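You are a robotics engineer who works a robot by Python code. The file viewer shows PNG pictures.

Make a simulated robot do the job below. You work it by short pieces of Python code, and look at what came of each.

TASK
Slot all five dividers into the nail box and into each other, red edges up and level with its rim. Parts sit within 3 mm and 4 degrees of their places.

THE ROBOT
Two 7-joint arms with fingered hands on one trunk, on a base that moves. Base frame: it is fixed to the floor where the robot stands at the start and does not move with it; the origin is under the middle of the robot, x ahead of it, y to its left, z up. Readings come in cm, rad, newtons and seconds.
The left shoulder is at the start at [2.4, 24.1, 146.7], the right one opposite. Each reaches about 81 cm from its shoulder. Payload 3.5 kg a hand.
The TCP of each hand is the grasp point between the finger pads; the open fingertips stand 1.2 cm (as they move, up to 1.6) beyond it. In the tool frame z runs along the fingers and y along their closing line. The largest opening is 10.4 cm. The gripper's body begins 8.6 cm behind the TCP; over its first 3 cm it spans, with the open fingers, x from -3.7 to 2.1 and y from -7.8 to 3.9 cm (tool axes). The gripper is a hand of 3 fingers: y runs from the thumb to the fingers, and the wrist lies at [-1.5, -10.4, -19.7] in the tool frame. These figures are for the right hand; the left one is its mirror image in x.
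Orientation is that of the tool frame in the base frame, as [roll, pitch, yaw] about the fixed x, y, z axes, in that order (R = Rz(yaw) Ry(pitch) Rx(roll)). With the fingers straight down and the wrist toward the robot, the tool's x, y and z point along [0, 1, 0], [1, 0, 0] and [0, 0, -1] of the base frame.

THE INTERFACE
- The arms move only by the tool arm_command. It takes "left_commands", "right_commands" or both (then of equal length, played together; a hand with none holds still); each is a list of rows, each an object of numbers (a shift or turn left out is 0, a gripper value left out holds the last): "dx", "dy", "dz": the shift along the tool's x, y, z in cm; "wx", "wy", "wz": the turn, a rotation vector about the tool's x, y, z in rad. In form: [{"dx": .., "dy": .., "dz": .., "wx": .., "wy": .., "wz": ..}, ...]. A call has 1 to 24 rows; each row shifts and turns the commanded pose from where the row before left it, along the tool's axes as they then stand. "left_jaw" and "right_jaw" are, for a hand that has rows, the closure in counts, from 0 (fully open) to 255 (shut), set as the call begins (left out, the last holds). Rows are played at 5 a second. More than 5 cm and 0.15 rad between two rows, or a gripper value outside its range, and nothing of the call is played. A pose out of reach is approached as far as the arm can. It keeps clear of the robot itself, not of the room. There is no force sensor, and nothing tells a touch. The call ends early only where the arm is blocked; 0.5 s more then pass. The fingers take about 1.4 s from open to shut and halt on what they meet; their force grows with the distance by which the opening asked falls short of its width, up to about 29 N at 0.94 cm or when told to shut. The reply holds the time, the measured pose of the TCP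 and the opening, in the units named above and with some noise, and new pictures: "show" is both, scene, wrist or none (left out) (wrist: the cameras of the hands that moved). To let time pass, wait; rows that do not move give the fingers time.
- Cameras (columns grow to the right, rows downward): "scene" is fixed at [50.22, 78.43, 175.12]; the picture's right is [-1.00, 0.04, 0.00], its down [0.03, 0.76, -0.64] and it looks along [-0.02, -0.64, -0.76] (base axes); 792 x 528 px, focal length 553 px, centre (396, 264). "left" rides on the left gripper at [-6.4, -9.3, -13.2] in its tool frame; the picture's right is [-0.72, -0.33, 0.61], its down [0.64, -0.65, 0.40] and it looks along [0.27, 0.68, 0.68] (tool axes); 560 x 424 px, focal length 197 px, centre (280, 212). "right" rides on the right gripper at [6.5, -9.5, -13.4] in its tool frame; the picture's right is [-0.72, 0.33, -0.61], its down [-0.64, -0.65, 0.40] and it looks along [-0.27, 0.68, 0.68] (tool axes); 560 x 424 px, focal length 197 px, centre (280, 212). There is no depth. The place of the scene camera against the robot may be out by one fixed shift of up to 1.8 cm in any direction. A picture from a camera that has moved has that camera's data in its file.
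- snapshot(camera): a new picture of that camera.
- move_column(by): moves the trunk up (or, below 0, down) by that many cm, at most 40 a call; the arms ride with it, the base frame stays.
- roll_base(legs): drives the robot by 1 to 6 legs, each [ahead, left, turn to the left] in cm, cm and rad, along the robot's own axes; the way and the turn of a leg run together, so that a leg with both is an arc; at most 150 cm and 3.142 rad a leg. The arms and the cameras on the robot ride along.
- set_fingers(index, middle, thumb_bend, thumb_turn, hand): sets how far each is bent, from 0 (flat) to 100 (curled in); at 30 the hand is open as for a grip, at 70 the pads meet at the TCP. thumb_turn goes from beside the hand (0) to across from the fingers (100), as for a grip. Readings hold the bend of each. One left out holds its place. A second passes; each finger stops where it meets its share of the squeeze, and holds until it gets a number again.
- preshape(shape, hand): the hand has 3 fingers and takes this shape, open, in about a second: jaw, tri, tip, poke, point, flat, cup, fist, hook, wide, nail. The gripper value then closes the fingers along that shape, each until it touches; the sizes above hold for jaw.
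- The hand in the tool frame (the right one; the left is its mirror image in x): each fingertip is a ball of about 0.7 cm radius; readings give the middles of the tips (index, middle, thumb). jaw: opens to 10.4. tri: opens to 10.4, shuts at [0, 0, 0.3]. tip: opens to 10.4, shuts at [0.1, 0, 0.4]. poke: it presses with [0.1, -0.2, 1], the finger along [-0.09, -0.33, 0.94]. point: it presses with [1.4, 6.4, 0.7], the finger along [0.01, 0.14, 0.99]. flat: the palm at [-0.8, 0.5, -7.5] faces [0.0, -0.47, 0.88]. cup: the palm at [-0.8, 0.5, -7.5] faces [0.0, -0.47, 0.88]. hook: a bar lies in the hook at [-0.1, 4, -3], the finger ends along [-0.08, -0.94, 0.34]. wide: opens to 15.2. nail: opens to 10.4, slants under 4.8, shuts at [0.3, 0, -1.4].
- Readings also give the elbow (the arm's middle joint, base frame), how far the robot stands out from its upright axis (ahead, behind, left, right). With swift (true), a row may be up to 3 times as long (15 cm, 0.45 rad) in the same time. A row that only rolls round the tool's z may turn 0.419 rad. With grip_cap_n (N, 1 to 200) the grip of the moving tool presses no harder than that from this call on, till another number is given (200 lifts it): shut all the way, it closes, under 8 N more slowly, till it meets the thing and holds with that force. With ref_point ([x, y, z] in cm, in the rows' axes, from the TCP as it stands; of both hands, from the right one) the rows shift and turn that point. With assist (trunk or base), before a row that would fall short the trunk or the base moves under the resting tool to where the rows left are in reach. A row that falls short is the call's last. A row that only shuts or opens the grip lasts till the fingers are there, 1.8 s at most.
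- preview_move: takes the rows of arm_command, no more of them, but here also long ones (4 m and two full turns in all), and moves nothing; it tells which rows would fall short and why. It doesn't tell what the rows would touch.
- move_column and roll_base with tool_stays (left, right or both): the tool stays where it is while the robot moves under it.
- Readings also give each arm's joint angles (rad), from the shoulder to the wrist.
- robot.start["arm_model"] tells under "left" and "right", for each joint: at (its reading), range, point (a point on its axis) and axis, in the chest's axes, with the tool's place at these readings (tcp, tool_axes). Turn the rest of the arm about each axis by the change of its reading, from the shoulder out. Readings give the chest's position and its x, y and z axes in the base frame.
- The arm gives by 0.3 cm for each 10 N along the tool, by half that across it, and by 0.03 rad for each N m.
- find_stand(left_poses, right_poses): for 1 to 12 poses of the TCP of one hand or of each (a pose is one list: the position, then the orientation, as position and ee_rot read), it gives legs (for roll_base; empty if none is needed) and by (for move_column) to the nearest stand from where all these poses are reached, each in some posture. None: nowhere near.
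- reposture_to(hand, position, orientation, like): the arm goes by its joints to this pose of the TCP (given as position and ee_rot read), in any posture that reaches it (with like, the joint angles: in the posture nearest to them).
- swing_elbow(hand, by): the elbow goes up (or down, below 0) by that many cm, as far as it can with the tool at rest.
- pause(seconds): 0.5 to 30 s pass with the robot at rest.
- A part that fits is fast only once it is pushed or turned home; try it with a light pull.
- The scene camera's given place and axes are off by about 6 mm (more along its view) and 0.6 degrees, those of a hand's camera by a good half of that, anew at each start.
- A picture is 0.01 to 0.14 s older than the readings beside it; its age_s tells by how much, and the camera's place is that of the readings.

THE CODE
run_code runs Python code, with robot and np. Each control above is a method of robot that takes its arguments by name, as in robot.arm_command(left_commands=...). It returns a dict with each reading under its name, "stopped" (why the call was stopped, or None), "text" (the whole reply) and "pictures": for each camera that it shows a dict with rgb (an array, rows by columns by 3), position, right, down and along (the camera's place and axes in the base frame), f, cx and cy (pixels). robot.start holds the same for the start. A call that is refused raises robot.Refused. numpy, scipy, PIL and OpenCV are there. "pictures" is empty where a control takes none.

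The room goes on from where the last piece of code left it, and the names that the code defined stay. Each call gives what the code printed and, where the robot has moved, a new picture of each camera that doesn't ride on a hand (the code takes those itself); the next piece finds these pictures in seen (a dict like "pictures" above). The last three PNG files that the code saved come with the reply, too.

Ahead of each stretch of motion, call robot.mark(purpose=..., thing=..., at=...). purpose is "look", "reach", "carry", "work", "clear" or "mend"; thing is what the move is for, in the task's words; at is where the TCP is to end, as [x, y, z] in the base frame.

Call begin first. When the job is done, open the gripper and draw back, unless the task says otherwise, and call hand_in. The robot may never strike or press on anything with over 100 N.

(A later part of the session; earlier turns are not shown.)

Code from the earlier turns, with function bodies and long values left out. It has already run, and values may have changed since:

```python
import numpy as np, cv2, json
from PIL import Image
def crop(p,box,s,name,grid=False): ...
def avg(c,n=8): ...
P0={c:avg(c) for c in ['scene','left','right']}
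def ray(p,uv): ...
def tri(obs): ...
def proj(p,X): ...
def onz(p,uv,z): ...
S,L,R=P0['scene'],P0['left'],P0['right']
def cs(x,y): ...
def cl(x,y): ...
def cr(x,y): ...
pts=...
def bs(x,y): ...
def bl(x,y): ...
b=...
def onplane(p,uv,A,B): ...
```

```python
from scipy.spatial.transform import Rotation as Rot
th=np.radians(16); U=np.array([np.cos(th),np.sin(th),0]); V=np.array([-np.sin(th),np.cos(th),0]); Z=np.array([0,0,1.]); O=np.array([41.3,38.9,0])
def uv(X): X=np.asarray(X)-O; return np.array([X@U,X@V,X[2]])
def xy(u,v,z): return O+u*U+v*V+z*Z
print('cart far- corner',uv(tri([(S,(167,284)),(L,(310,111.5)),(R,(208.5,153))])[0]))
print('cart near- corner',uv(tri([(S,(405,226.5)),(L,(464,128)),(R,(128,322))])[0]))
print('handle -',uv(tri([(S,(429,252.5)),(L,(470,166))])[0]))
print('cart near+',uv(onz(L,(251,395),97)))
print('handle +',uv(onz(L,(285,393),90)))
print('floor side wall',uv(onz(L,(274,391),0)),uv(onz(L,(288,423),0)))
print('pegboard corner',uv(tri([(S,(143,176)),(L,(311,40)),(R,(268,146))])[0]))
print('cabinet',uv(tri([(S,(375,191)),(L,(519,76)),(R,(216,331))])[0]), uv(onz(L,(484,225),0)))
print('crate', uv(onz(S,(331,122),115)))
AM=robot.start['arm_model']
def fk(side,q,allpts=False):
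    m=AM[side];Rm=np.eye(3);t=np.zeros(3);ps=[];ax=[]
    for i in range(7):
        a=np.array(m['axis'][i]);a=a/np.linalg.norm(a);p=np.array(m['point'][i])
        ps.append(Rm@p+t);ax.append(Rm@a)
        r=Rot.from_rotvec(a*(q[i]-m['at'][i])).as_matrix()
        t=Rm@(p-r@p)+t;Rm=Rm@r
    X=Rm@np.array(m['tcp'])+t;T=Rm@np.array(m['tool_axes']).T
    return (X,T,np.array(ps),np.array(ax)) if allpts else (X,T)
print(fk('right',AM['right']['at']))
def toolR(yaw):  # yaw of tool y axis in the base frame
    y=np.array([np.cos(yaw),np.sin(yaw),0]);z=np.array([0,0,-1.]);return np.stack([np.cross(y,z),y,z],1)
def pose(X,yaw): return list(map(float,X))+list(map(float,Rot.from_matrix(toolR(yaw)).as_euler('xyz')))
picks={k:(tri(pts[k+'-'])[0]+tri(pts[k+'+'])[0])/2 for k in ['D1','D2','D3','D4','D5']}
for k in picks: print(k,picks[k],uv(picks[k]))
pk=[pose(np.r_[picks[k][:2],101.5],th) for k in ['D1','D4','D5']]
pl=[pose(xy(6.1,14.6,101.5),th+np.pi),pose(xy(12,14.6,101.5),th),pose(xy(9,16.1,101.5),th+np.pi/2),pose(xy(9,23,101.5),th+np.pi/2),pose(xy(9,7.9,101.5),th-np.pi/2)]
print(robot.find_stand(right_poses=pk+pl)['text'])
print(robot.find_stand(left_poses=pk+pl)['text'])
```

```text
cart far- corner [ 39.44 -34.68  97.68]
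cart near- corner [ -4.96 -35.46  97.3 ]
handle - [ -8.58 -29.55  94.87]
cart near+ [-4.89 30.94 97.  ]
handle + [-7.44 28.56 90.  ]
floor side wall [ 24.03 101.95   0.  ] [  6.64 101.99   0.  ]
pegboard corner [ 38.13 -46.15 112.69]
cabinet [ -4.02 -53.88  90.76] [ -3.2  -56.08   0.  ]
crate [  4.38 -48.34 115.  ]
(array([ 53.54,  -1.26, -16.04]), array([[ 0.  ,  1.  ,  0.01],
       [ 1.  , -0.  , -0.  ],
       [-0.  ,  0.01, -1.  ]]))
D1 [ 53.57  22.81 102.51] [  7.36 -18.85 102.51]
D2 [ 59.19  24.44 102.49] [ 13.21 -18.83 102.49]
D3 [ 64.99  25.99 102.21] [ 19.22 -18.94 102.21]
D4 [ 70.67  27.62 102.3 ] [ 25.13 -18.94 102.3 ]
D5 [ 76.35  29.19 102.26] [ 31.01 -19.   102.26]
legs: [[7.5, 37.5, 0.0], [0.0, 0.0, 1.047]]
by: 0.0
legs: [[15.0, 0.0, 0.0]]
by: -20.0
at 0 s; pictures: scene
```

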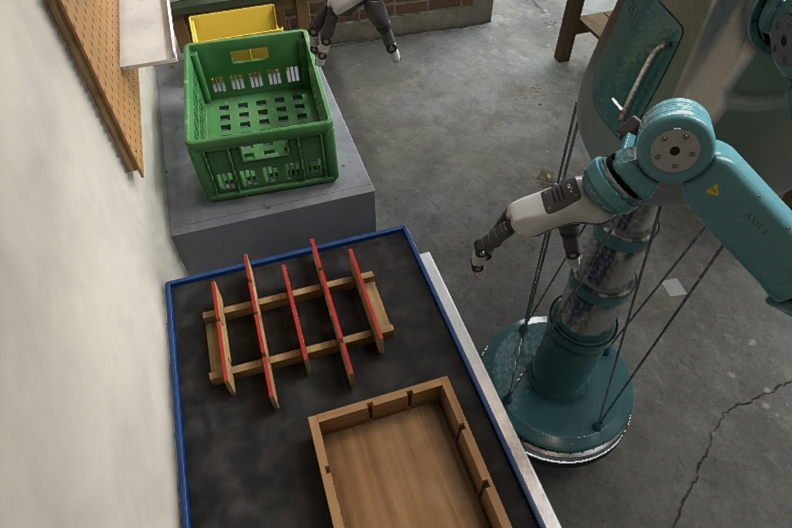

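```python
from scipy.optimize import least_squares
import time
def rod(a,t):
    K=np.array([[0,-a[2],a[1]],[a[2],0,-a[0]],[-a[1],a[0],0]]);return np.eye(3)+np.sin(t)*K+(1-np.cos(t))*K@K
MM={s:dict(ax=np.array(AM[s]['axis'])/np.linalg.norm(AM[s]['axis'],axis=1)[:,None],pt=np.array(AM[s]['point']),at=np.array(AM[s]['at']),rg=np.array(AM[s]['range']),tcp=np.array(AM[s]['tcp']),T=np.array(AM[s]['tool_axes']).T) for s in ['left','right']}
def fk(side,q):
    m=MM[side];Rm=np.eye(3);t=np.zeros(3);ps=[];ax=[]
    for i in range(7):
        a=m['ax'][i];p=m['pt'][i]
        ps.append(Rm@p+t);ax.append(Rm@a)
        r=rod(a,q[i]-m['at'][i]);t=Rm@(p-r@p)+t;Rm=Rm@r
    return Rm@m['tcp']+t,Rm@m['T'],np.array(ps),np.array(ax)
def ik(side,X,T,q0,it=40):
    rg=MM[side]['rg'];q=np.array(q0,float);mid=rg.mean(1);hw=(rg[:,1]-rg[:,0])/2
    for k in range(it):
        x,t,ps,ax=fk(side,q)
        dR=T@t.T; w=Rot.from_matrix(dR).as_rotvec()
        e=np.r_[(X-x)/30,w]
        J=np.vstack([np.cross(ax,x-ps).T/30,ax.T])
        Ji=J.T@np.linalg.inv(J@J.T+1e-3*np.eye(6))
        g=-((q-mid)/hw)**5*0.5 if k<it-8 else np.zeros(7)
        dq=Ji@e+(np.eye(7)-Ji@J)@g
        dq*=min(1,0.4/max(1e-9,np.abs(dq).max()))
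        q=np.clip(q+dq,rg[:,0],rg[:,1])
    return q,np.linalg.norm(e),np.minimum(q-rg[:,0],rg[:,1]-q)
def tochest(X,T,st):
    Rz=rod(Z,st[2]);return Rz.T@(X-np.array([st[0],st[1],146.7+st[3]])),Rz.T@T
def evalstand(side,st,verbose=False,zg=101.5):
    res=[]
    jobs=[('D4',(6.1,14.6),np.pi*(1 if side=='right' else -1)),('D5',(9,16.1),np.pi/2),('D2',(12,14.6),0),('D3',(9,7.9),-np.pi/2),('D1',(9,23),np.pi/2)]
    for k,(u,v),dy in jobs:
        A=np.r_[picks[k][:2],zg];B=xy(u,v,zg)
        q,e,m=ik(side,*tochest(A,toolR(th),st),MM[side]['at'])
        res.append((k+'p',e,m.min(),q))
        for s in [0.33,0.66,1]:
            q,e,m=ik(side,*tochest(A+(B-A)*s+8*Z,toolR(th+dy*s),st),q,20)
        res.append((k+'h',e,m.min(),q))
        q,e,m=ik(side,*tochest(B,toolR(th+dy),st),q,20)
        res.append((k+'b',e,m.min(),q))
    if verbose:
        for r in res: print(r[0],round(r[1],3),round(r[2],2),r[3],fk(side,r[3])[2][3])
    return res
out=[]
t0=time.time()
for side,hs,vs in [('right',[0,25,45],[-5,8,20]),('left',[-40,-16,0],[-30,-18,-5])]:
  for h in hs:
    for v in vs:
      for dz in [0,-10]:
        X=xy(-38,v,0);st=(X[0],X[1],th+np.radians(h),dz)
        r=evalstand(side,st)
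        print(side,h,v,dz,' '.join(f"{a[0]}:{a[2] if a[1]<0.01 else -a[1]:.2f}" for a in r))
print(time.time()-t0)
```

```text
right 0 -5 0 D4p:0.50 D4h:-0.71 D4b:-0.74 D5p:-0.20 D5h:-0.13 D5b:-0.33 D2p:0.88 D2h:-0.24 D2b:-0.91 D3p:0.75 D3h:-0.98 D3b:-1.00 D1p:0.81 D1h:-0.80 D1b:-0.82
right 0 -5 -10 D4p:0.70 D4h:-0.65 D4b:-0.68 D5p:-0.05 D5h:-0.23 D5b:-0.48 D2p:0.76 D2h:-0.26 D2b:-0.37 D3p:0.87 D3h:-0.54 D3b:-0.62 D1p:0.57 D1h:-0.74 D1b:-0.75
right 0 8 0 D4p:0.60 D4h:-0.31 D4b:-0.35 D5p:-0.26 D5h:0.42 D5b:0.26 D2p:1.03 D2h:0.36 D2b:0.29 D3p:1.01 D3h:-0.13 D3b:-0.47 D1p:0.77 D1h:0.13 D1b:-0.10
right 0 8 -10 D4p:0.96 D4h:-0.20 D4b:-0.25 D5p:-0.02 D5h:0.49 D5b:0.44 D2p:0.78 D2h:0.42 D2b:0.39 D3p:1.04 D3h:0.09 D3b:0.00 D1p:0.53 D1h:0.25 D1b:0.17
right 0 20 0 D4p:-0.05 D4h:-0.02 D4b:-0.12 D5p:-0.39 D5h:-1.72 D5b:-3.81 D2p:1.18 D2h:0.65 D2b:0.67 D3p:0.93 D3h:0.00 D3b:0.20 D1p:0.92 D1h:0.58 D1b:0.46
right 0 20 -10 D4p:0.79 D4h:0.07 D4b:0.11 D5p:-0.14 D5h:0.80 D5b:0.78 D2p:0.93 D2h:0.56 D2b:0.67 D3p:1.21 D3h:0.21 D3b:0.21 D1p:0.68 D1h:0.64 D1b:0.59
right 25 -5 0 D4p:1.11 D4h:-0.13 D4b:-0.22 D5p:0.99 D5h:0.68 D5b:0.56 D2p:0.63 D2h:0.48 D2b:0.39 D3p:0.86 D3h:0.07 D3b:-0.12 D1p:0.45 D1h:0.40 D1b:-0.03
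right 25 -5 -10 D4p:0.88 D4h:-0.07 D4b:-0.11 D5p:1.01 D5h:0.74 D5b:0.69 D2p:0.38 D2h:0.45 D2b:0.51 D3p:0.61 D3h:0.07 D3b:0.11 D1p:0.18 D1h:0.49 D1b:0.42
right 25 8 0 D4p:1.15 D4h:0.33 D4b:0.37 D5p:0.97 D5h:0.91 D5b:0.99 D2p:0.65 D2h:0.41 D2b:0.59 D3p:0.87 D3h:-0.05 D3b:0.06 D1p:0.46 D1h:0.88 D1b:0.78
right 25 8 -10 D4p:0.89 D4h:0.26 D4b:0.33 D5p:1.21 D5h:0.77 D5b:0.87 D2p:0.40 D2h:0.38 D2b:0.47 D3p:0.63 D3h:-0.07 D3b:-0.10 D1p:0.20 D1h:0.91 D1b:0.89
right 25 20 0 D4p:1.11 D4h:0.35 D4b:0.43 D5p:0.65 D5h:0.73 D5b:0.94 D2p:0.84 D2h:0.48 D2b:0.68 D3p:1.07 D3h:-0.01 D3b:0.08 D1p:0.66 D1h:0.82 D1b:1.02
right 25 20 -10 D4p:1.07 D4h:0.27 D4b:0.37 D5p:1.03 D5h:0.59 D5b:0.70 D2p:0.59 D2h:0.33 D2b:0.44 D3p:0.82 D3h:-0.10 D3b:-0.08 D1p:0.41 D1h:0.67 D1b:0.78
right 45 -5 0 D4p:0.82 D4h:0.40 D4b:0.44 D5p:1.08 D5h:0.86 D5b:1.07 D2p:0.41 D2h:0.30 D2b:0.48 D3p:0.60 D3h:-0.23 D3b:-0.11 D1p:0.27 D1h:0.98 D1b:0.88
right 45 -5 -10 D4p:0.57 D4h:0.32 D4b:0.40 D5p:0.83 D5h:0.71 D5b:0.82 D2p:0.14 D2h:0.32 D2b:0.39 D3p:0.35 D3h:-0.15 D3b:-0.21 D1p:-0.06 D1h:0.96 D1b:1.00
right 45 8 0 D4p:0.85 D4h:0.48 D4b:0.63 D5p:1.07 D5h:0.56 D5b:0.76 D2p:0.46 D2h:0.33 D2b:0.49 D3p:0.61 D3h:-0.30 D3b:-0.13 D1p:0.34 D1h:0.69 D1b:0.90
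right 45 8 -10 D4p:0.67 D4h:0.08 D4b:-0.17 D5p:0.82 D5h:0.41 D5b:0.52 D2p:0.25 D2h:0.22 D2b:0.36 D3p:0.45 D3h:-0.34 D3b:-0.36 D1p:0.09 D1h:0.55 D1b:0.66
right 45 20 0 D4p:-0.18 D4h:0.54 D4b:0.67 D5p:0.96 D5h:0.42 D5b:-0.14 D2p:0.03 D2h:0.20 D2b:0.43 D3p:0.01 D3h:-0.21 D3b:-0.07 D1p:0.00 D1h:0.49 D1b:0.70
right 45 20 -10 D4p:0.61 D4h:0.39 D4b:0.09 D5p:0.72 D5h:0.29 D5b:0.41 D2p:0.29 D2h:0.02 D2b:0.16 D3p:0.45 D3h:-0.26 D3b:-0.24 D1p:0.15 D1h:0.31 D1b:0.22
left -40 -30 0 D4p:0.88 D4h:0.00 D4b:-0.08 D5p:0.97 D5h:0.17 D5b:0.48 D2p:0.47 D2h:0.66 D2b:0.65 D3p:0.66 D3h:0.33 D3b:0.46 D1p:0.31 D1h:0.39 D1b:0.65
left -40 -30 -10 D4p:0.65 D4h:-0.26 D4b:0.02 D5p:0.78 D5h:-0.06 D5b:0.10 D2p:0.20 D2h:0.48 D2b:0.63 D3p:0.41 D3h:0.18 D3b:0.30 D1p:0.02 D1h:0.03 D1b:0.26
left -40 -18 0 D4p:0.77 D4h:0.29 D4b:0.24 D5p:0.91 D5h:-0.15 D5b:0.24 D2p:0.58 D2h:0.38 D2b:0.53 D3p:0.66 D3h:0.49 D3b:0.58 D1p:0.47 D1h:0.40 D1b:0.34
left -40 -18 -10 D4p:0.56 D4h:0.36 D4b:0.33 D5p:0.67 D5h:0.24 D5b:0.15 D2p:0.31 D2h:0.22 D2b:0.34 D3p:0.45 D3h:0.36 D3b:0.60 D1p:0.16 D1h:0.35 D1b:0.39
left -40 -5 0 D4p:0.72 D4h:0.46 D4b:0.54 D5p:0.57 D5h:0.09 D5b:0.16 D2p:0.52 D2h:0.21 D2b:0.43 D3p:0.64 D3h:0.53 D3b:0.62 D1p:0.46 D1h:0.15 D1b:0.19
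left -40 -5 -10 D4p:0.52 D4h:0.39 D4b:0.46 D5p:0.69 D5h:-0.02 D5b:-0.05 D2p:0.21 D2h:0.02 D2b:0.16 D3p:0.36 D3h:0.37 D3b:0.49 D1p:0.23 D1h:0.12 D1b:0.09
left -16 -30 0 D4p:0.80 D4h:0.01 D4b:-0.14 D5p:0.58 D5h:0.26 D5b:0.42 D2p:0.76 D2h:0.82 D2b:1.02 D3p:0.86 D3h:0.64 D3b:0.64 D1p:0.59 D1h:0.28 D1b:0.48
left -16 -30 -10 D4p:0.74 D4h:0.01 D4b:0.03 D5p:0.83 D5h:0.21 D5b:0.38 D2p:0.54 D2h:0.67 D2b:0.78 D3p:0.64 D3h:0.64 D3b:0.66 D1p:0.34 D1h:0.39 D1b:0.53
left -16 -18 0 D4p:0.55 D4h:0.23 D4b:0.24 D5p:-0.08 D5h:0.10 D5b:0.26 D2p:0.67 D2h:0.57 D2b:0.77 D3p:0.64 D3h:0.91 D3b:0.91 D1p:0.58 D1h:0.31 D1b:0.35
left -16 -18 -10 D4p:0.68 D4h:0.08 D4b:0.23 D5p:0.52 D5h:0.08 D5b:0.21 D2p:0.42 D2h:0.41 D2b:0.53 D3p:0.57 D3h:0.81 D3b:0.89 D1p:0.27 D1h:0.15 D1b:0.31
left -16 -5 0 D4p:-0.13 D4h:-3.67 D4b:-1.92 D5p:-0.28 D5h:0.32 D5b:0.41 D2p:0.36 D2h:0.49 D2b:0.69 D3p:0.20 D3h:0.86 D3b:1.07 D1p:0.39 D1h:0.16 D1b:0.25
left -16 -5 -10 D4p:0.11 D4h:0.18 D4b:0.29 D5p:-0.17 D5h:0.28 D5b:0.30 D2p:0.46 D2h:0.33 D2b:0.45 D3p:0.39 D3h:0.72 D3b:0.82 D1p:0.33 D1h:0.11 D1b:0.17
left 0 -30 0 D4p:0.37 D4h:-0.33 D4b:-0.46 D5p:-0.21 D5h:-3.05 D5b:-3.07 D2p:0.70 D2h:1.04 D2b:1.21 D3p:0.60 D3h:0.51 D3b:0.17 D1p:0.76 D1h:0.31 D1b:0.54
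left 0 -30 -10 D4p:0.57 D4h:-0.12 D4b:-0.25 D5p:-0.08 D5h:-3.21 D5b:-3.16 D2p:0.63 D2h:0.89 D2b:1.00 D3p:0.72 D3h:0.43 D3b:0.52 D1p:0.51 D1h:0.33 D1b:0.48
left 0 -18 0 D4p:-0.12 D4h:-4.19 D4b:-4.56 D5p:-0.29 D5h:-3.37 D5b:-4.02 D2p:0.43 D2h:0.81 D2b:1.02 D3p:0.28 D3h:0.72 D3b:0.76 D1p:0.50 D1h:0.13 D1b:0.41
left 0 -18 -10 D4p:0.16 D4h:0.05 D4b:0.14 D5p:-0.19 D5h:-4.04 D5b:-3.95 D2p:0.53 D2h:0.67 D2b:0.77 D3p:0.42 D3h:0.62 D3b:0.70 D1p:0.44 D1h:0.23 D1b:0.32
left 0 -5 0 D4p:-0.39 D4h:-2.08 D4b:-1.09 D5p:-0.57 D5h:-4.39 D5b:-4.28 D2p:-0.45 D2h:0.76 D2b:0.96 D3p:-0.62 D3h:0.84 D3b:0.83 D1p:0.08 D1h:0.10 D1b:0.26
left 0 -5 -10 D4p:-0.61 D4h:0.10 D4b:0.17 D5p:-0.47 D5h:-3.92 D5b:-3.25 D2p:0.08 D2h:0.61 D2b:0.72 D3p:-0.62 D3h:-4.57 D3b:-2.36 D1p:0.17 D1h:0.21 D1b:0.23
21.9105863571167
at 0 s; pictures: none, as the robot has not moved
```

```python
for u in [-40,-37]:
  for h in [8,14,20]:
    for v in [13,19,24]:
        X=xy(u,v,0);st=(X[0],X[1],th+np.radians(h),0)
        r=evalstand('right',st)
        print(u,h,v,' '.join(f"{a[0]}:{a[2] if a[1]<0.01 else -a[1]:.2f}" for a in r))
X=xy(-38,17,0);st=(X[0],X[1],th+np.radians(17),0);print(st)
_=evalstand('right',st,True)
```

```text
-40 8 13 D4p:0.67 D4h:-0.07 D4b:-0.16 D5p:-0.24 D5h:-3.37 D5b:-3.31 D2p:1.01 D2h:0.60 D2b:0.61 D3p:1.15 D3h:0.01 D3b:0.24 D1p:0.77 D1h:0.54 D1b:0.39
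-40 8 19 D4p:0.42 D4h:0.16 D4b:-0.08 D5p:-0.32 D5h:-2.52 D5b:-3.56 D2p:1.11 D2h:0.62 D2b:0.78 D3p:1.04 D3h:0.02 D3b:0.20 D1p:0.86 D1h:0.73 D1b:0.60
-40 8 24 D4p:-0.09 D4h:-3.67 D4b:-3.67 D5p:-0.38 D5h:0.89 D5b:0.89 D2p:1.22 D2h:0.67 D2b:0.86 D3p:0.88 D3h:0.04 D3b:0.20 D1p:0.97 D1h:0.86 D1b:0.74
-40 14 13 D4p:0.89 D4h:0.19 D4b:-0.08 D5p:-0.13 D5h:0.92 D5b:0.80 D2p:0.91 D2h:0.55 D2b:0.74 D3p:1.20 D3h:0.04 D3b:0.20 D1p:0.69 D1h:0.72 D1b:0.59
-40 14 19 D4p:0.73 D4h:0.24 D4b:0.16 D5p:-0.18 D5h:0.99 D5b:0.95 D2p:1.01 D2h:0.58 D2b:0.77 D3p:1.17 D3h:0.04 D3b:0.18 D1p:0.79 D1h:0.89 D1b:0.78
-40 14 24 D4p:0.47 D4h:0.25 D4b:0.31 D5p:-0.28 D5h:-3.97 D5b:-4.46 D2p:1.13 D2h:0.64 D2b:0.82 D3p:1.03 D3h:0.05 D3b:0.18 D1p:0.90 D1h:1.00 D1b:0.91
-40 20 13 D4p:1.05 D4h:0.27 D4b:0.17 D5p:0.44 D5h:1.01 D5b:0.96 D2p:0.83 D2h:0.51 D2b:0.69 D3p:1.09 D3h:0.07 D3b:0.18 D1p:0.63 D1h:0.88 D1b:0.77
-40 20 19 D4p:0.91 D4h:0.29 D4b:0.35 D5p:-0.07 D5h:-3.88 D5b:-4.46 D2p:0.93 D2h:0.55 D2b:0.73 D3p:1.20 D3h:0.05 D3b:0.17 D1p:0.73 D1h:1.03 D1b:0.93
-40 20 24 D4p:0.72 D4h:0.29 D4b:0.37 D5p:-0.18 D5h:0.89 D5b:1.07 D2p:1.06 D2h:0.58 D2b:0.78 D3p:1.14 D3h:0.04 D3b:0.16 D1p:0.85 D1h:0.95 D1b:1.04
-37 8 13 D4p:0.95 D4h:0.20 D4b:-0.08 D5p:-0.04 D5h:0.82 D5b:0.71 D2p:0.88 D2h:0.53 D2b:0.65 D3p:1.16 D3h:0.01 D3b:0.17 D1p:0.66 D1h:0.61 D1b:0.50
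-37 8 19 D4p:0.81 D4h:0.25 D4b:0.18 D5p:-0.15 D5h:0.98 D5b:0.87 D2p:0.97 D2h:0.56 D2b:0.75 D3p:1.22 D3h:0.02 D3b:0.16 D1p:0.75 D1h:0.79 D1b:0.69
-37 8 24 D4p:0.60 D4h:0.26 D4b:0.31 D5p:-0.23 D5h:0.95 D5b:0.98 D2p:1.09 D2h:0.61 D2b:0.79 D3p:1.09 D3h:0.03 D3b:0.16 D1p:0.86 D1h:0.93 D1b:0.82
-37 14 13 D4p:1.11 D4h:0.28 D4b:0.16 D5p:0.59 D5h:0.97 D5b:0.87 D2p:0.79 D2h:0.48 D2b:0.67 D3p:1.05 D3h:0.05 D3b:0.16 D1p:0.59 D1h:0.77 D1b:0.67
-37 14 19 D4p:0.99 D4h:0.30 D4b:0.35 D5p:0.16 D5h:0.91 D5b:1.01 D2p:0.89 D2h:0.52 D2b:0.70 D3p:1.15 D3h:0.04 D3b:0.14 D1p:0.69 D1h:0.94 D1b:0.84
-37 14 24 D4p:0.82 D4h:0.31 D4b:0.37 D5p:-0.13 D5h:-3.79 D5b:-4.42 D2p:1.00 D2h:0.56 D2b:0.76 D3p:1.20 D3h:0.03 D3b:0.14 D1p:0.80 D1h:0.93 D1b:0.97
-37 20 13 D4p:1.24 D4h:0.33 D4b:0.38 D5p:0.83 D5h:0.87 D5b:1.02 D2p:0.72 D2h:0.43 D2b:0.62 D3p:0.95 D3h:-0.03 D3b:0.08 D1p:0.53 D1h:0.92 D1b:0.82
-37 20 19 D4p:1.11 D4h:0.34 D4b:0.41 D5p:0.63 D5h:0.79 D5b:1.00 D2p:0.82 D2h:0.48 D2b:0.67 D3p:1.06 D3h:0.00 D3b:0.10 D1p:0.64 D1h:0.89 D1b:0.99
-37 20 24 D4p:0.96 D4h:0.34 D4b:0.42 D5p:0.16 D5h:0.75 D5b:0.96 D2p:0.94 D2h:0.47 D2b:0.67 D3p:1.19 D3h:0.01 D3b:0.12 D1p:0.76 D1h:0.81 D1b:1.02
(np.float64(0.08622050545489301), np.float64(44.76722930990545), np.float64(0.5759586531581288), 0)
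D4p 0.0 1.04 [ 0.78  1.04 -1.22  1.07  1.   -0.49  0.6 ] [ 15.08 -48.62 -11.94]
D4h 0.0 0.3 [ 1.21  0.35 -1.51  1.03  1.84 -1.71 -2.18] [ 29.42 -31.83 -10.27]
D4b 0.0 0.35 [ 1.07  0.2  -1.47  0.7   1.7  -1.66 -2.39] [ 28.48 -27.33 -14.33]
D5p 0.0 0.42 [ 0.91  0.72 -1.05  0.46  1.35 -0.52 -0.07] [ 22.11 -42.03 -13.78]
D5h 0.0 0.92 [ 0.86  0.73 -1.12  1.6   1.43 -0.98 -0.64] [ 21.17 -42.24 -14.81]
D5b 0.0 1.02 [ 0.72  0.62 -1.08  1.38  1.4  -0.89 -0.83] [ 20.18 -39.58 -18.6 ]
D2p 0.0 0.85 [ 0.51  1.35 -1.23  1.66  0.41 -0.53  1.34] [  7.29 -52.92  -7.5 ]
D2h 0.0 0.5 [ 0.82  0.61 -1.21  1.84  0.33 -1.5   1.41] [ 21.96 -39.1  -17.11]
D2b 0.0 0.69 [ 0.68  0.54 -1.21  1.63  0.18 -1.32  1.41] [ 19.97 -37.2  -20.54]
D3p 0.0 1.11 [ 0.65  1.21 -1.24  1.4   0.7  -0.5   0.99] [ 10.68 -51.37  -9.81]
D3h 0.0 0.05 [ 1.23  0.44 -1.65  1.47  1.15 -1.95  2.94] [ 28.79 -34.28  -9.76]
D3b 0.0 0.15 [ 1.03  0.36 -1.57  1.25  0.94 -1.85  2.84] [ 27.04 -31.84 -15.17]
D1p 0.0 0.65 [ 0.37  1.47 -1.24  1.86  0.13 -0.57  1.66] [  4.98 -53.76  -5.09]
D1h 0.0 0.95 [ 0.95  0.55 -1.2   1.47  1.37 -0.96 -0.54] [ 24.69 -37.41 -14.98]
D1b 0.0 0.84 [ 0.8   0.44 -1.15  1.25  1.34 -0.87 -0.74] [ 23.24 -34.6  -18.85]
at 0 s; pictures: none, as the robot has not moved
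```

```python
GOAL=np.r_[xy(-37.5,15.5,0)[:2],th+np.radians(17)]
def twist(cur,goal):
    d=rod(Z,-cur[2])[:2,:2]@(goal[:2]-np.array(cur[:2]));t=goal[2]-cur[2]
    k=(t/2)/np.sin(t/2) if abs(t)>1e-6 else 1
    v=rod(Z,-t/2)[:2,:2]@d*k;return np.array([v[0],v[1],t])
tw=twist(robot.start['robot x, y, heading'],GOAL);print(GOAL,tw)
robot.mark(purpose='reach',thing='first long divider',at=[70.3,28.7,101.2])
r=robot.roll_base(legs=[list(map(float,tw/2))])
print(r['text'])
VIEWS=[dict(name='start',S=P0['scene'],L=P0['left'],R=P0['right'],r=robot.start)]
def look(name,cams=('scene','right'),n=8,save=True):
    d=dict(name=name,r=LAST)
    for c in cams:
        d[c[0].upper()]=avg(c,n)
        if save and c!='scene':
            im=Image.fromarray(d[c[0].upper()]['rgb']);im.resize((im.width*2,im.height*2),Image.BICUBIC).save(c+'.png')
    VIEWS.append(d);return d
LAST=r
d=look('mid',('scene','left','right'))
```

```text
[ 0.98 43.46  0.58] [13.56 42.13  0.57]
time: 2.1
left_position: [25.19, 64.24, 122.55]
left_ee_rot: [-3.14, 0.0, 1.858]
left_grip_width: 10.37
left_shape: jaw
left_bend: [30.0, 30.0, 30.0, 97.0]
left_fingertips: [[-0.67, 5.75, 0.3], [1.15, 5.94, 0.46], [0.09, -5.93, 0.16]]
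left_joint angles: [-0.23, 0.92, 0.365, 2.51, 0.845, -1.56, 0.541]
left_elbow: [-8.85, 68.63, 129.03]
right_position: [55.76, 35.84, 130.15]
right_ee_rot: [3.141, 0.002, 1.855]
right_grip_width: 10.38
right_shape: jaw
right_bend: [30.0, 30.0, 30.0, 97.0]
right_fingertips: [[0.58, 5.76, 0.3], [-1.1, 5.91, 0.33], [0.05, -5.92, 0.21]]
right_joint angles: [1.55, 0.232, -1.424, 1.506, 0.918, -1.503, 1.246]
right_elbow: [42.93, 3.82, 146.41]
trunk travel left (down, up): [-56.2, 19.2]
robot x, y, heading: [3.84, 21.53, 0.286]
stands out: [61.4, 24.0, 56.5, 34.4]
chest position: [4.02, 21.77, 146.69]
chest axes: [[0.9591, 0.2829, -0.0103], [-0.2829, 0.9591, -0.0009], [0.0096, 0.0038, 0.9999]]
at 2 s; pictures: scene, left.png, right.png
```

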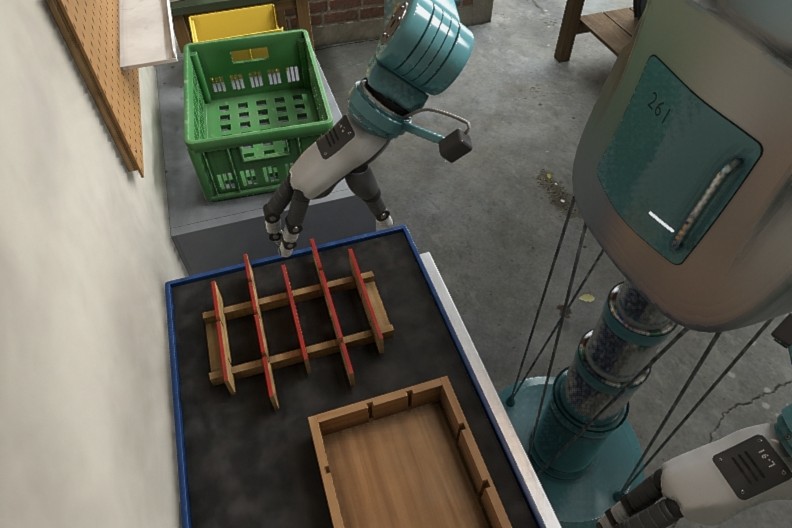

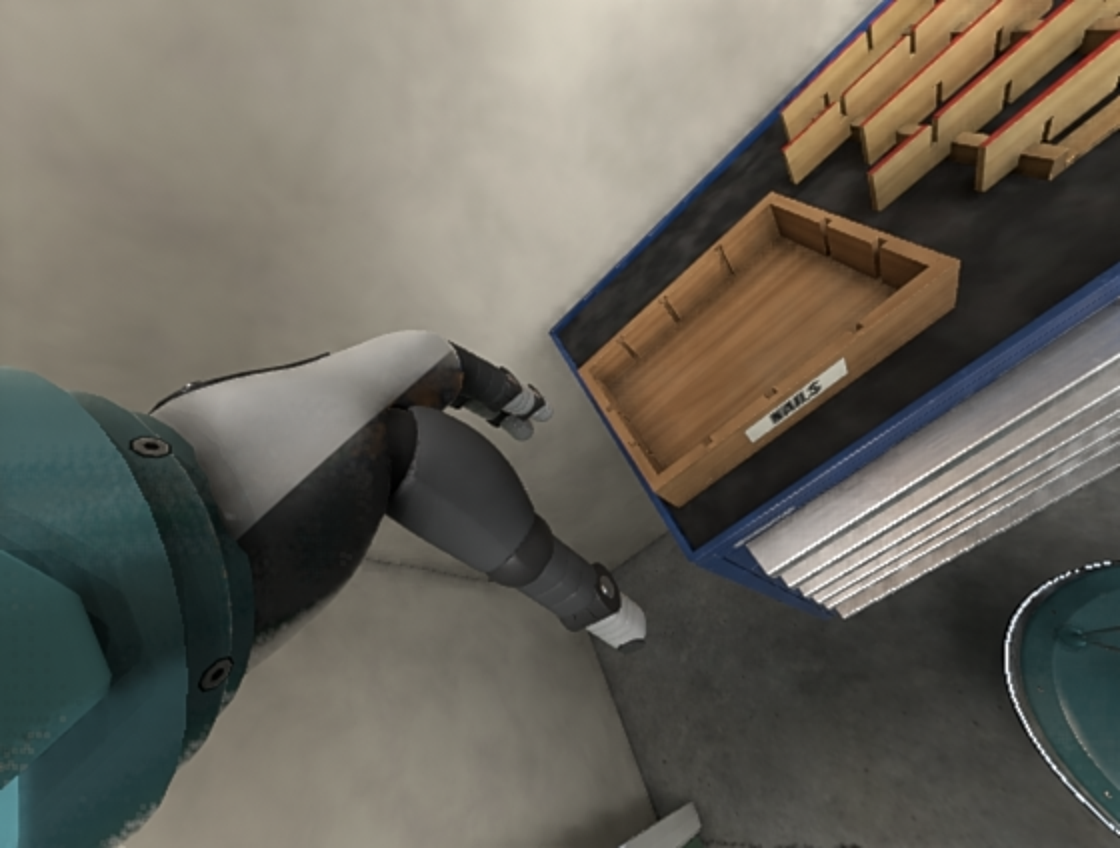

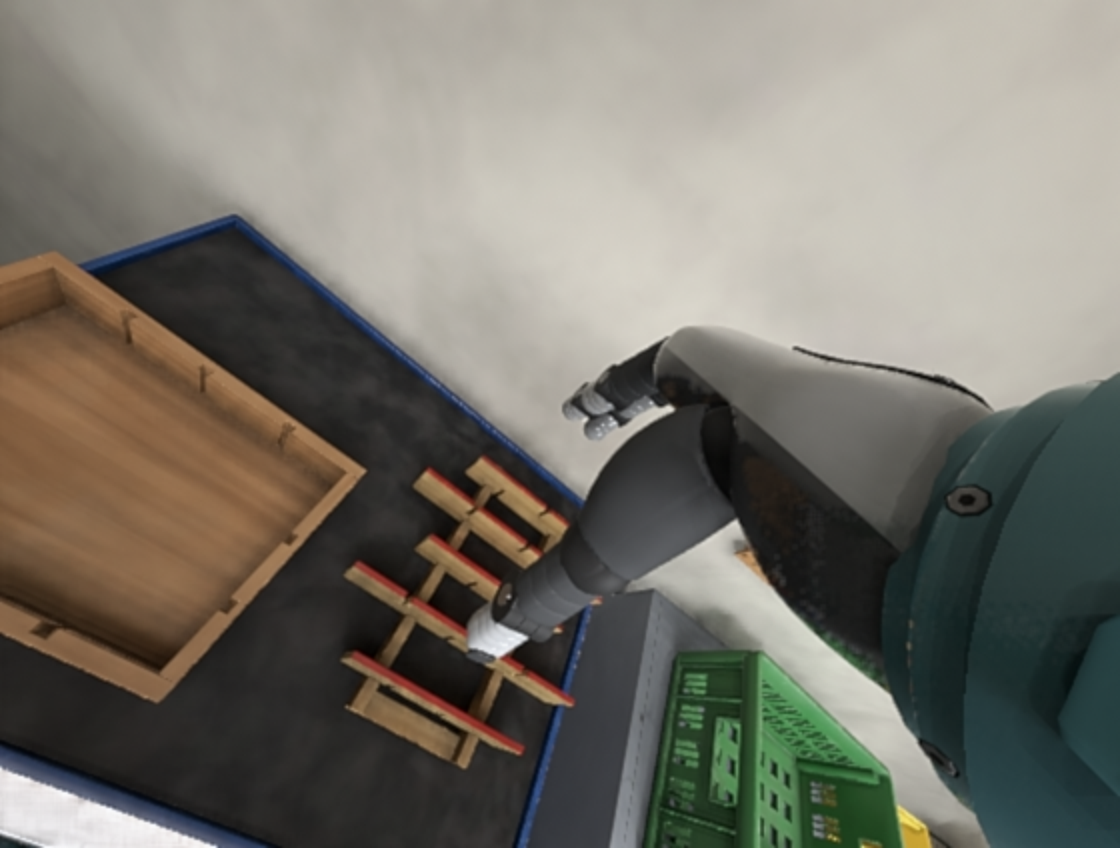

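```python
Lm=VIEWS[1]['L']
for z in [0,30,60,90,110]:
    print(z,uv(onz(Lm,(346,402),z)),uv(onz(Lm,(310,423),z)),uv(onz(Lm,(350,420),z)))
crop(Lm,(280,370,420,424),8,'a.png',True)
crop(Lm,(280,85,490,265),6,'b.png',True)
crop(VIEWS[1]['R'],(0,115,200,360),6,'c.png',True)
```

```text
0 [-24.47  90.76   0.  ] [-26.16 117.16   0.  ] [-31.07  92.65   0.  ]
30 [-22.99  75.66  30.  ] [-24.31  96.23  30.  ] [-28.14  77.13  30.  ]
60 [-21.52  60.55  60.  ] [-22.46  75.29  60.  ] [-25.2  61.6  60. ]
90 [-20.04  45.44  90.  ] [-20.61  54.36  90.  ] [-22.27  46.08  90.  ]
110 [-19.06  35.37 110.  ] [-19.38  40.41 110.  ] [-20.32  35.73 110.  ]
at 2 s; pictures: a.png, b.png, c.png
```

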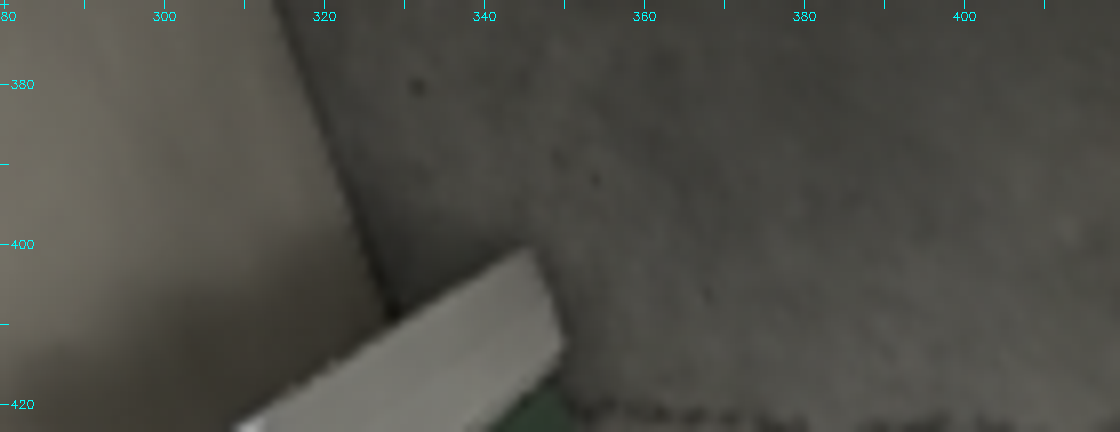

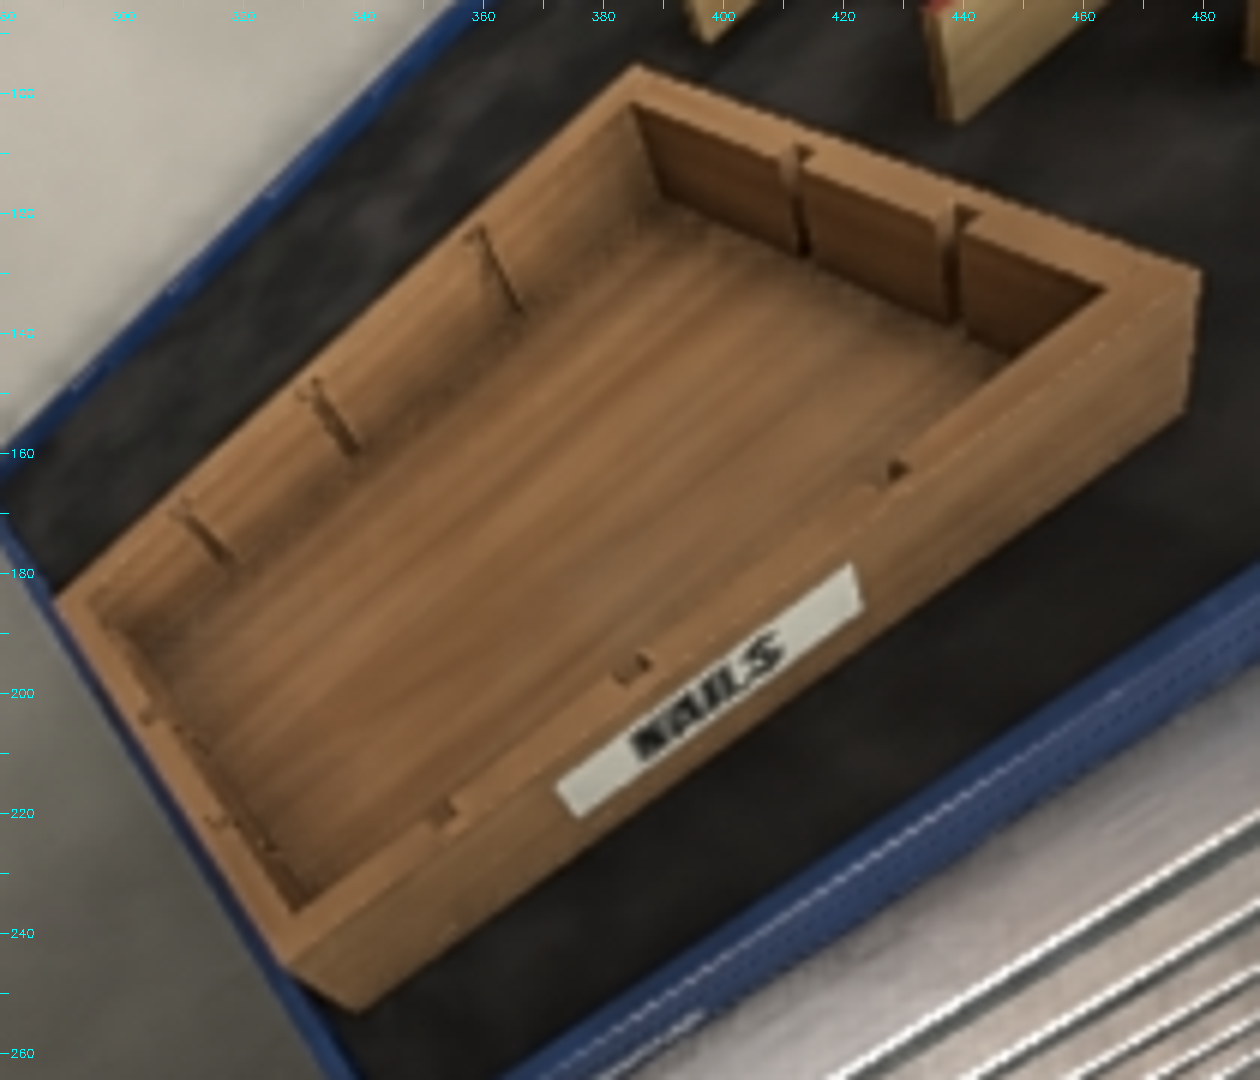

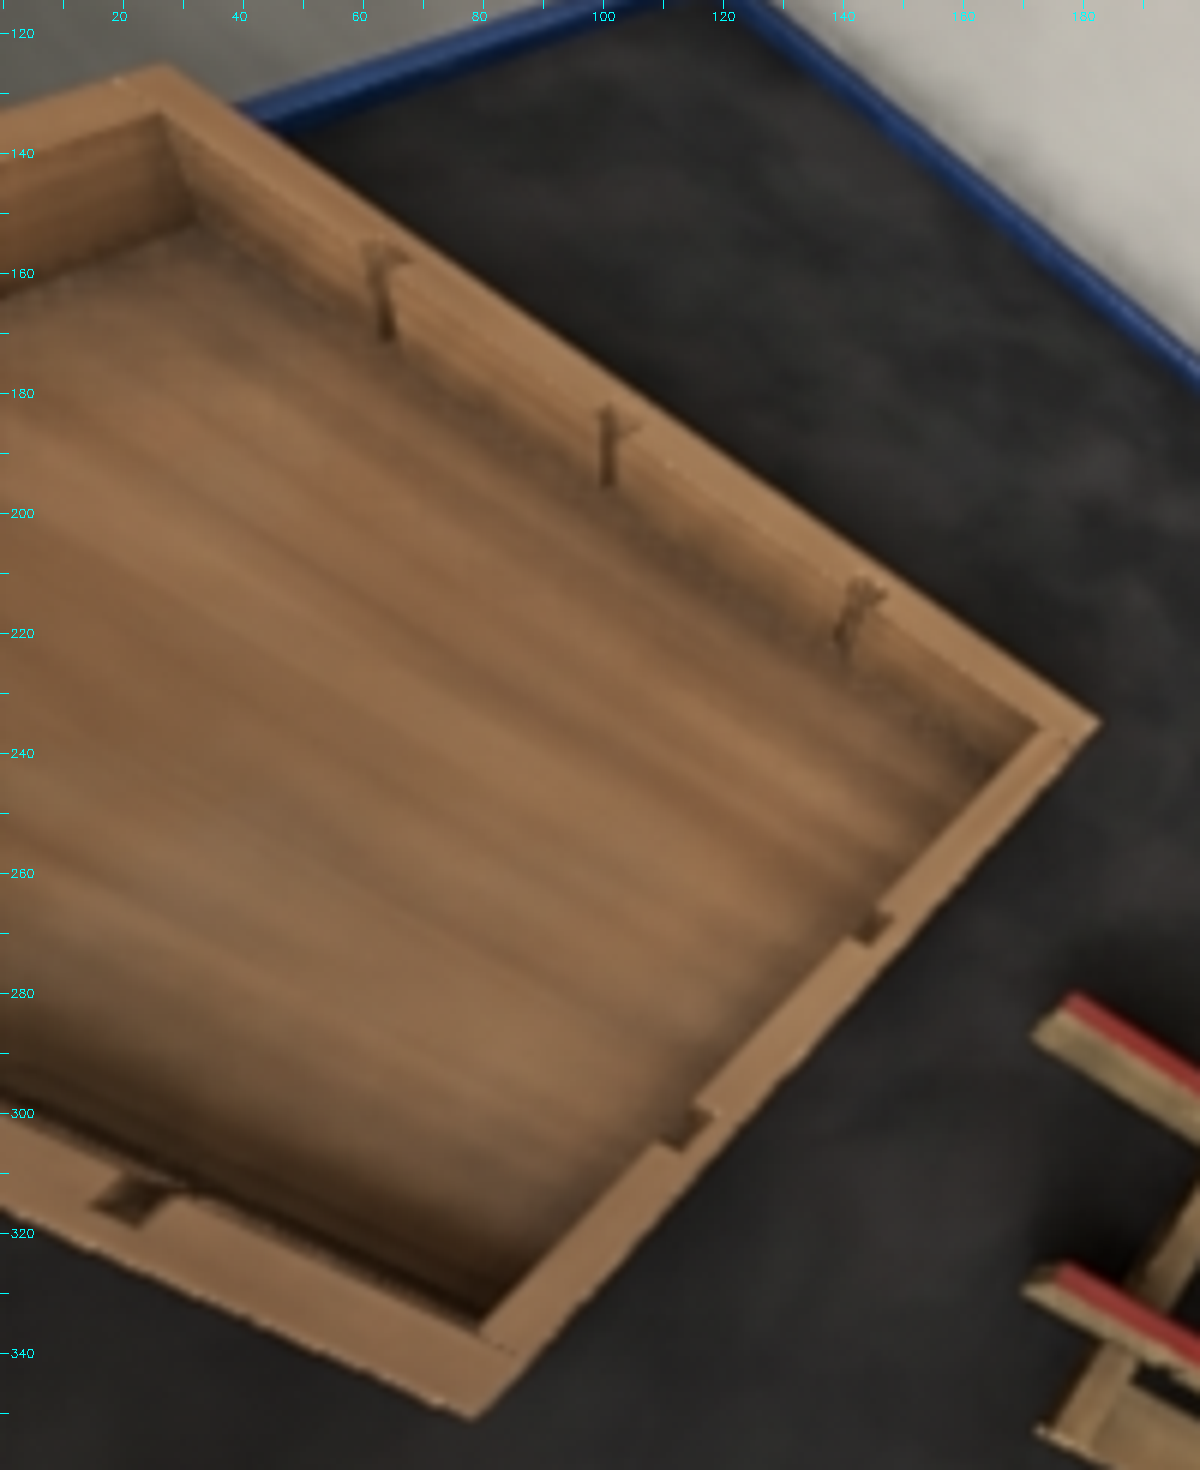

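```python
tw=twist(LAST['robot x, y, heading'],GOAL);print(tw)
LAST=robot.roll_base(legs=[list(map(float,tw))],tool_stays='right')
print(LAST['text'])
d=look('stand',('scene','left','right'))
```

```text
[ 6.59 21.2   0.29]
time: 7.4
left_position: [9.27, 90.55, 122.66]
left_ee_rot: [-3.141, 0.002, 2.145]
left_grip_width: 10.37
left_shape: jaw
left_bend: [30.0, 30.0, 30.0, 97.0]
left_fingertips: [[-0.67, 5.75, 0.3], [1.15, 5.94, 0.46], [0.09, -5.93, 0.16]]
left_joint angles: [-0.229, 0.92, 0.367, 2.51, 0.846, -1.562, 0.541]
left_elbow: [-24.81, 85.09, 129.27]
right_position: [55.63, 35.68, 130.22]
right_ee_rot: [-3.139, 0.0, 1.855]
right_grip_width: 10.38
right_shape: jaw
right_bend: [30.0, 30.0, 30.0, 97.0]
right_fingertips: [[0.58, 5.76, 0.3], [-1.1, 5.91, 0.33], [0.05, -5.92, 0.21]]
right_joint angles: [1.443, 1.398, -1.3, 2.222, 1.056, -1.405, 1.131]
right_elbow: [38.58, 4.47, 146.28]
trunk travel left (down, up): [-56.1, 19.3]
robot x, y, heading: [0.79, 43.6, 0.574]
stands out: [48.8, 24.0, 56.5, 60.0]
chest position: [1.16, 43.93, 146.74]
chest axes: [[0.8392, 0.5438, -0.0101], [-0.5438, 0.8392, -0.0002], [0.0084, 0.0056, 0.9999]]
at 7 s; pictures: scene, left.png, right.png
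```

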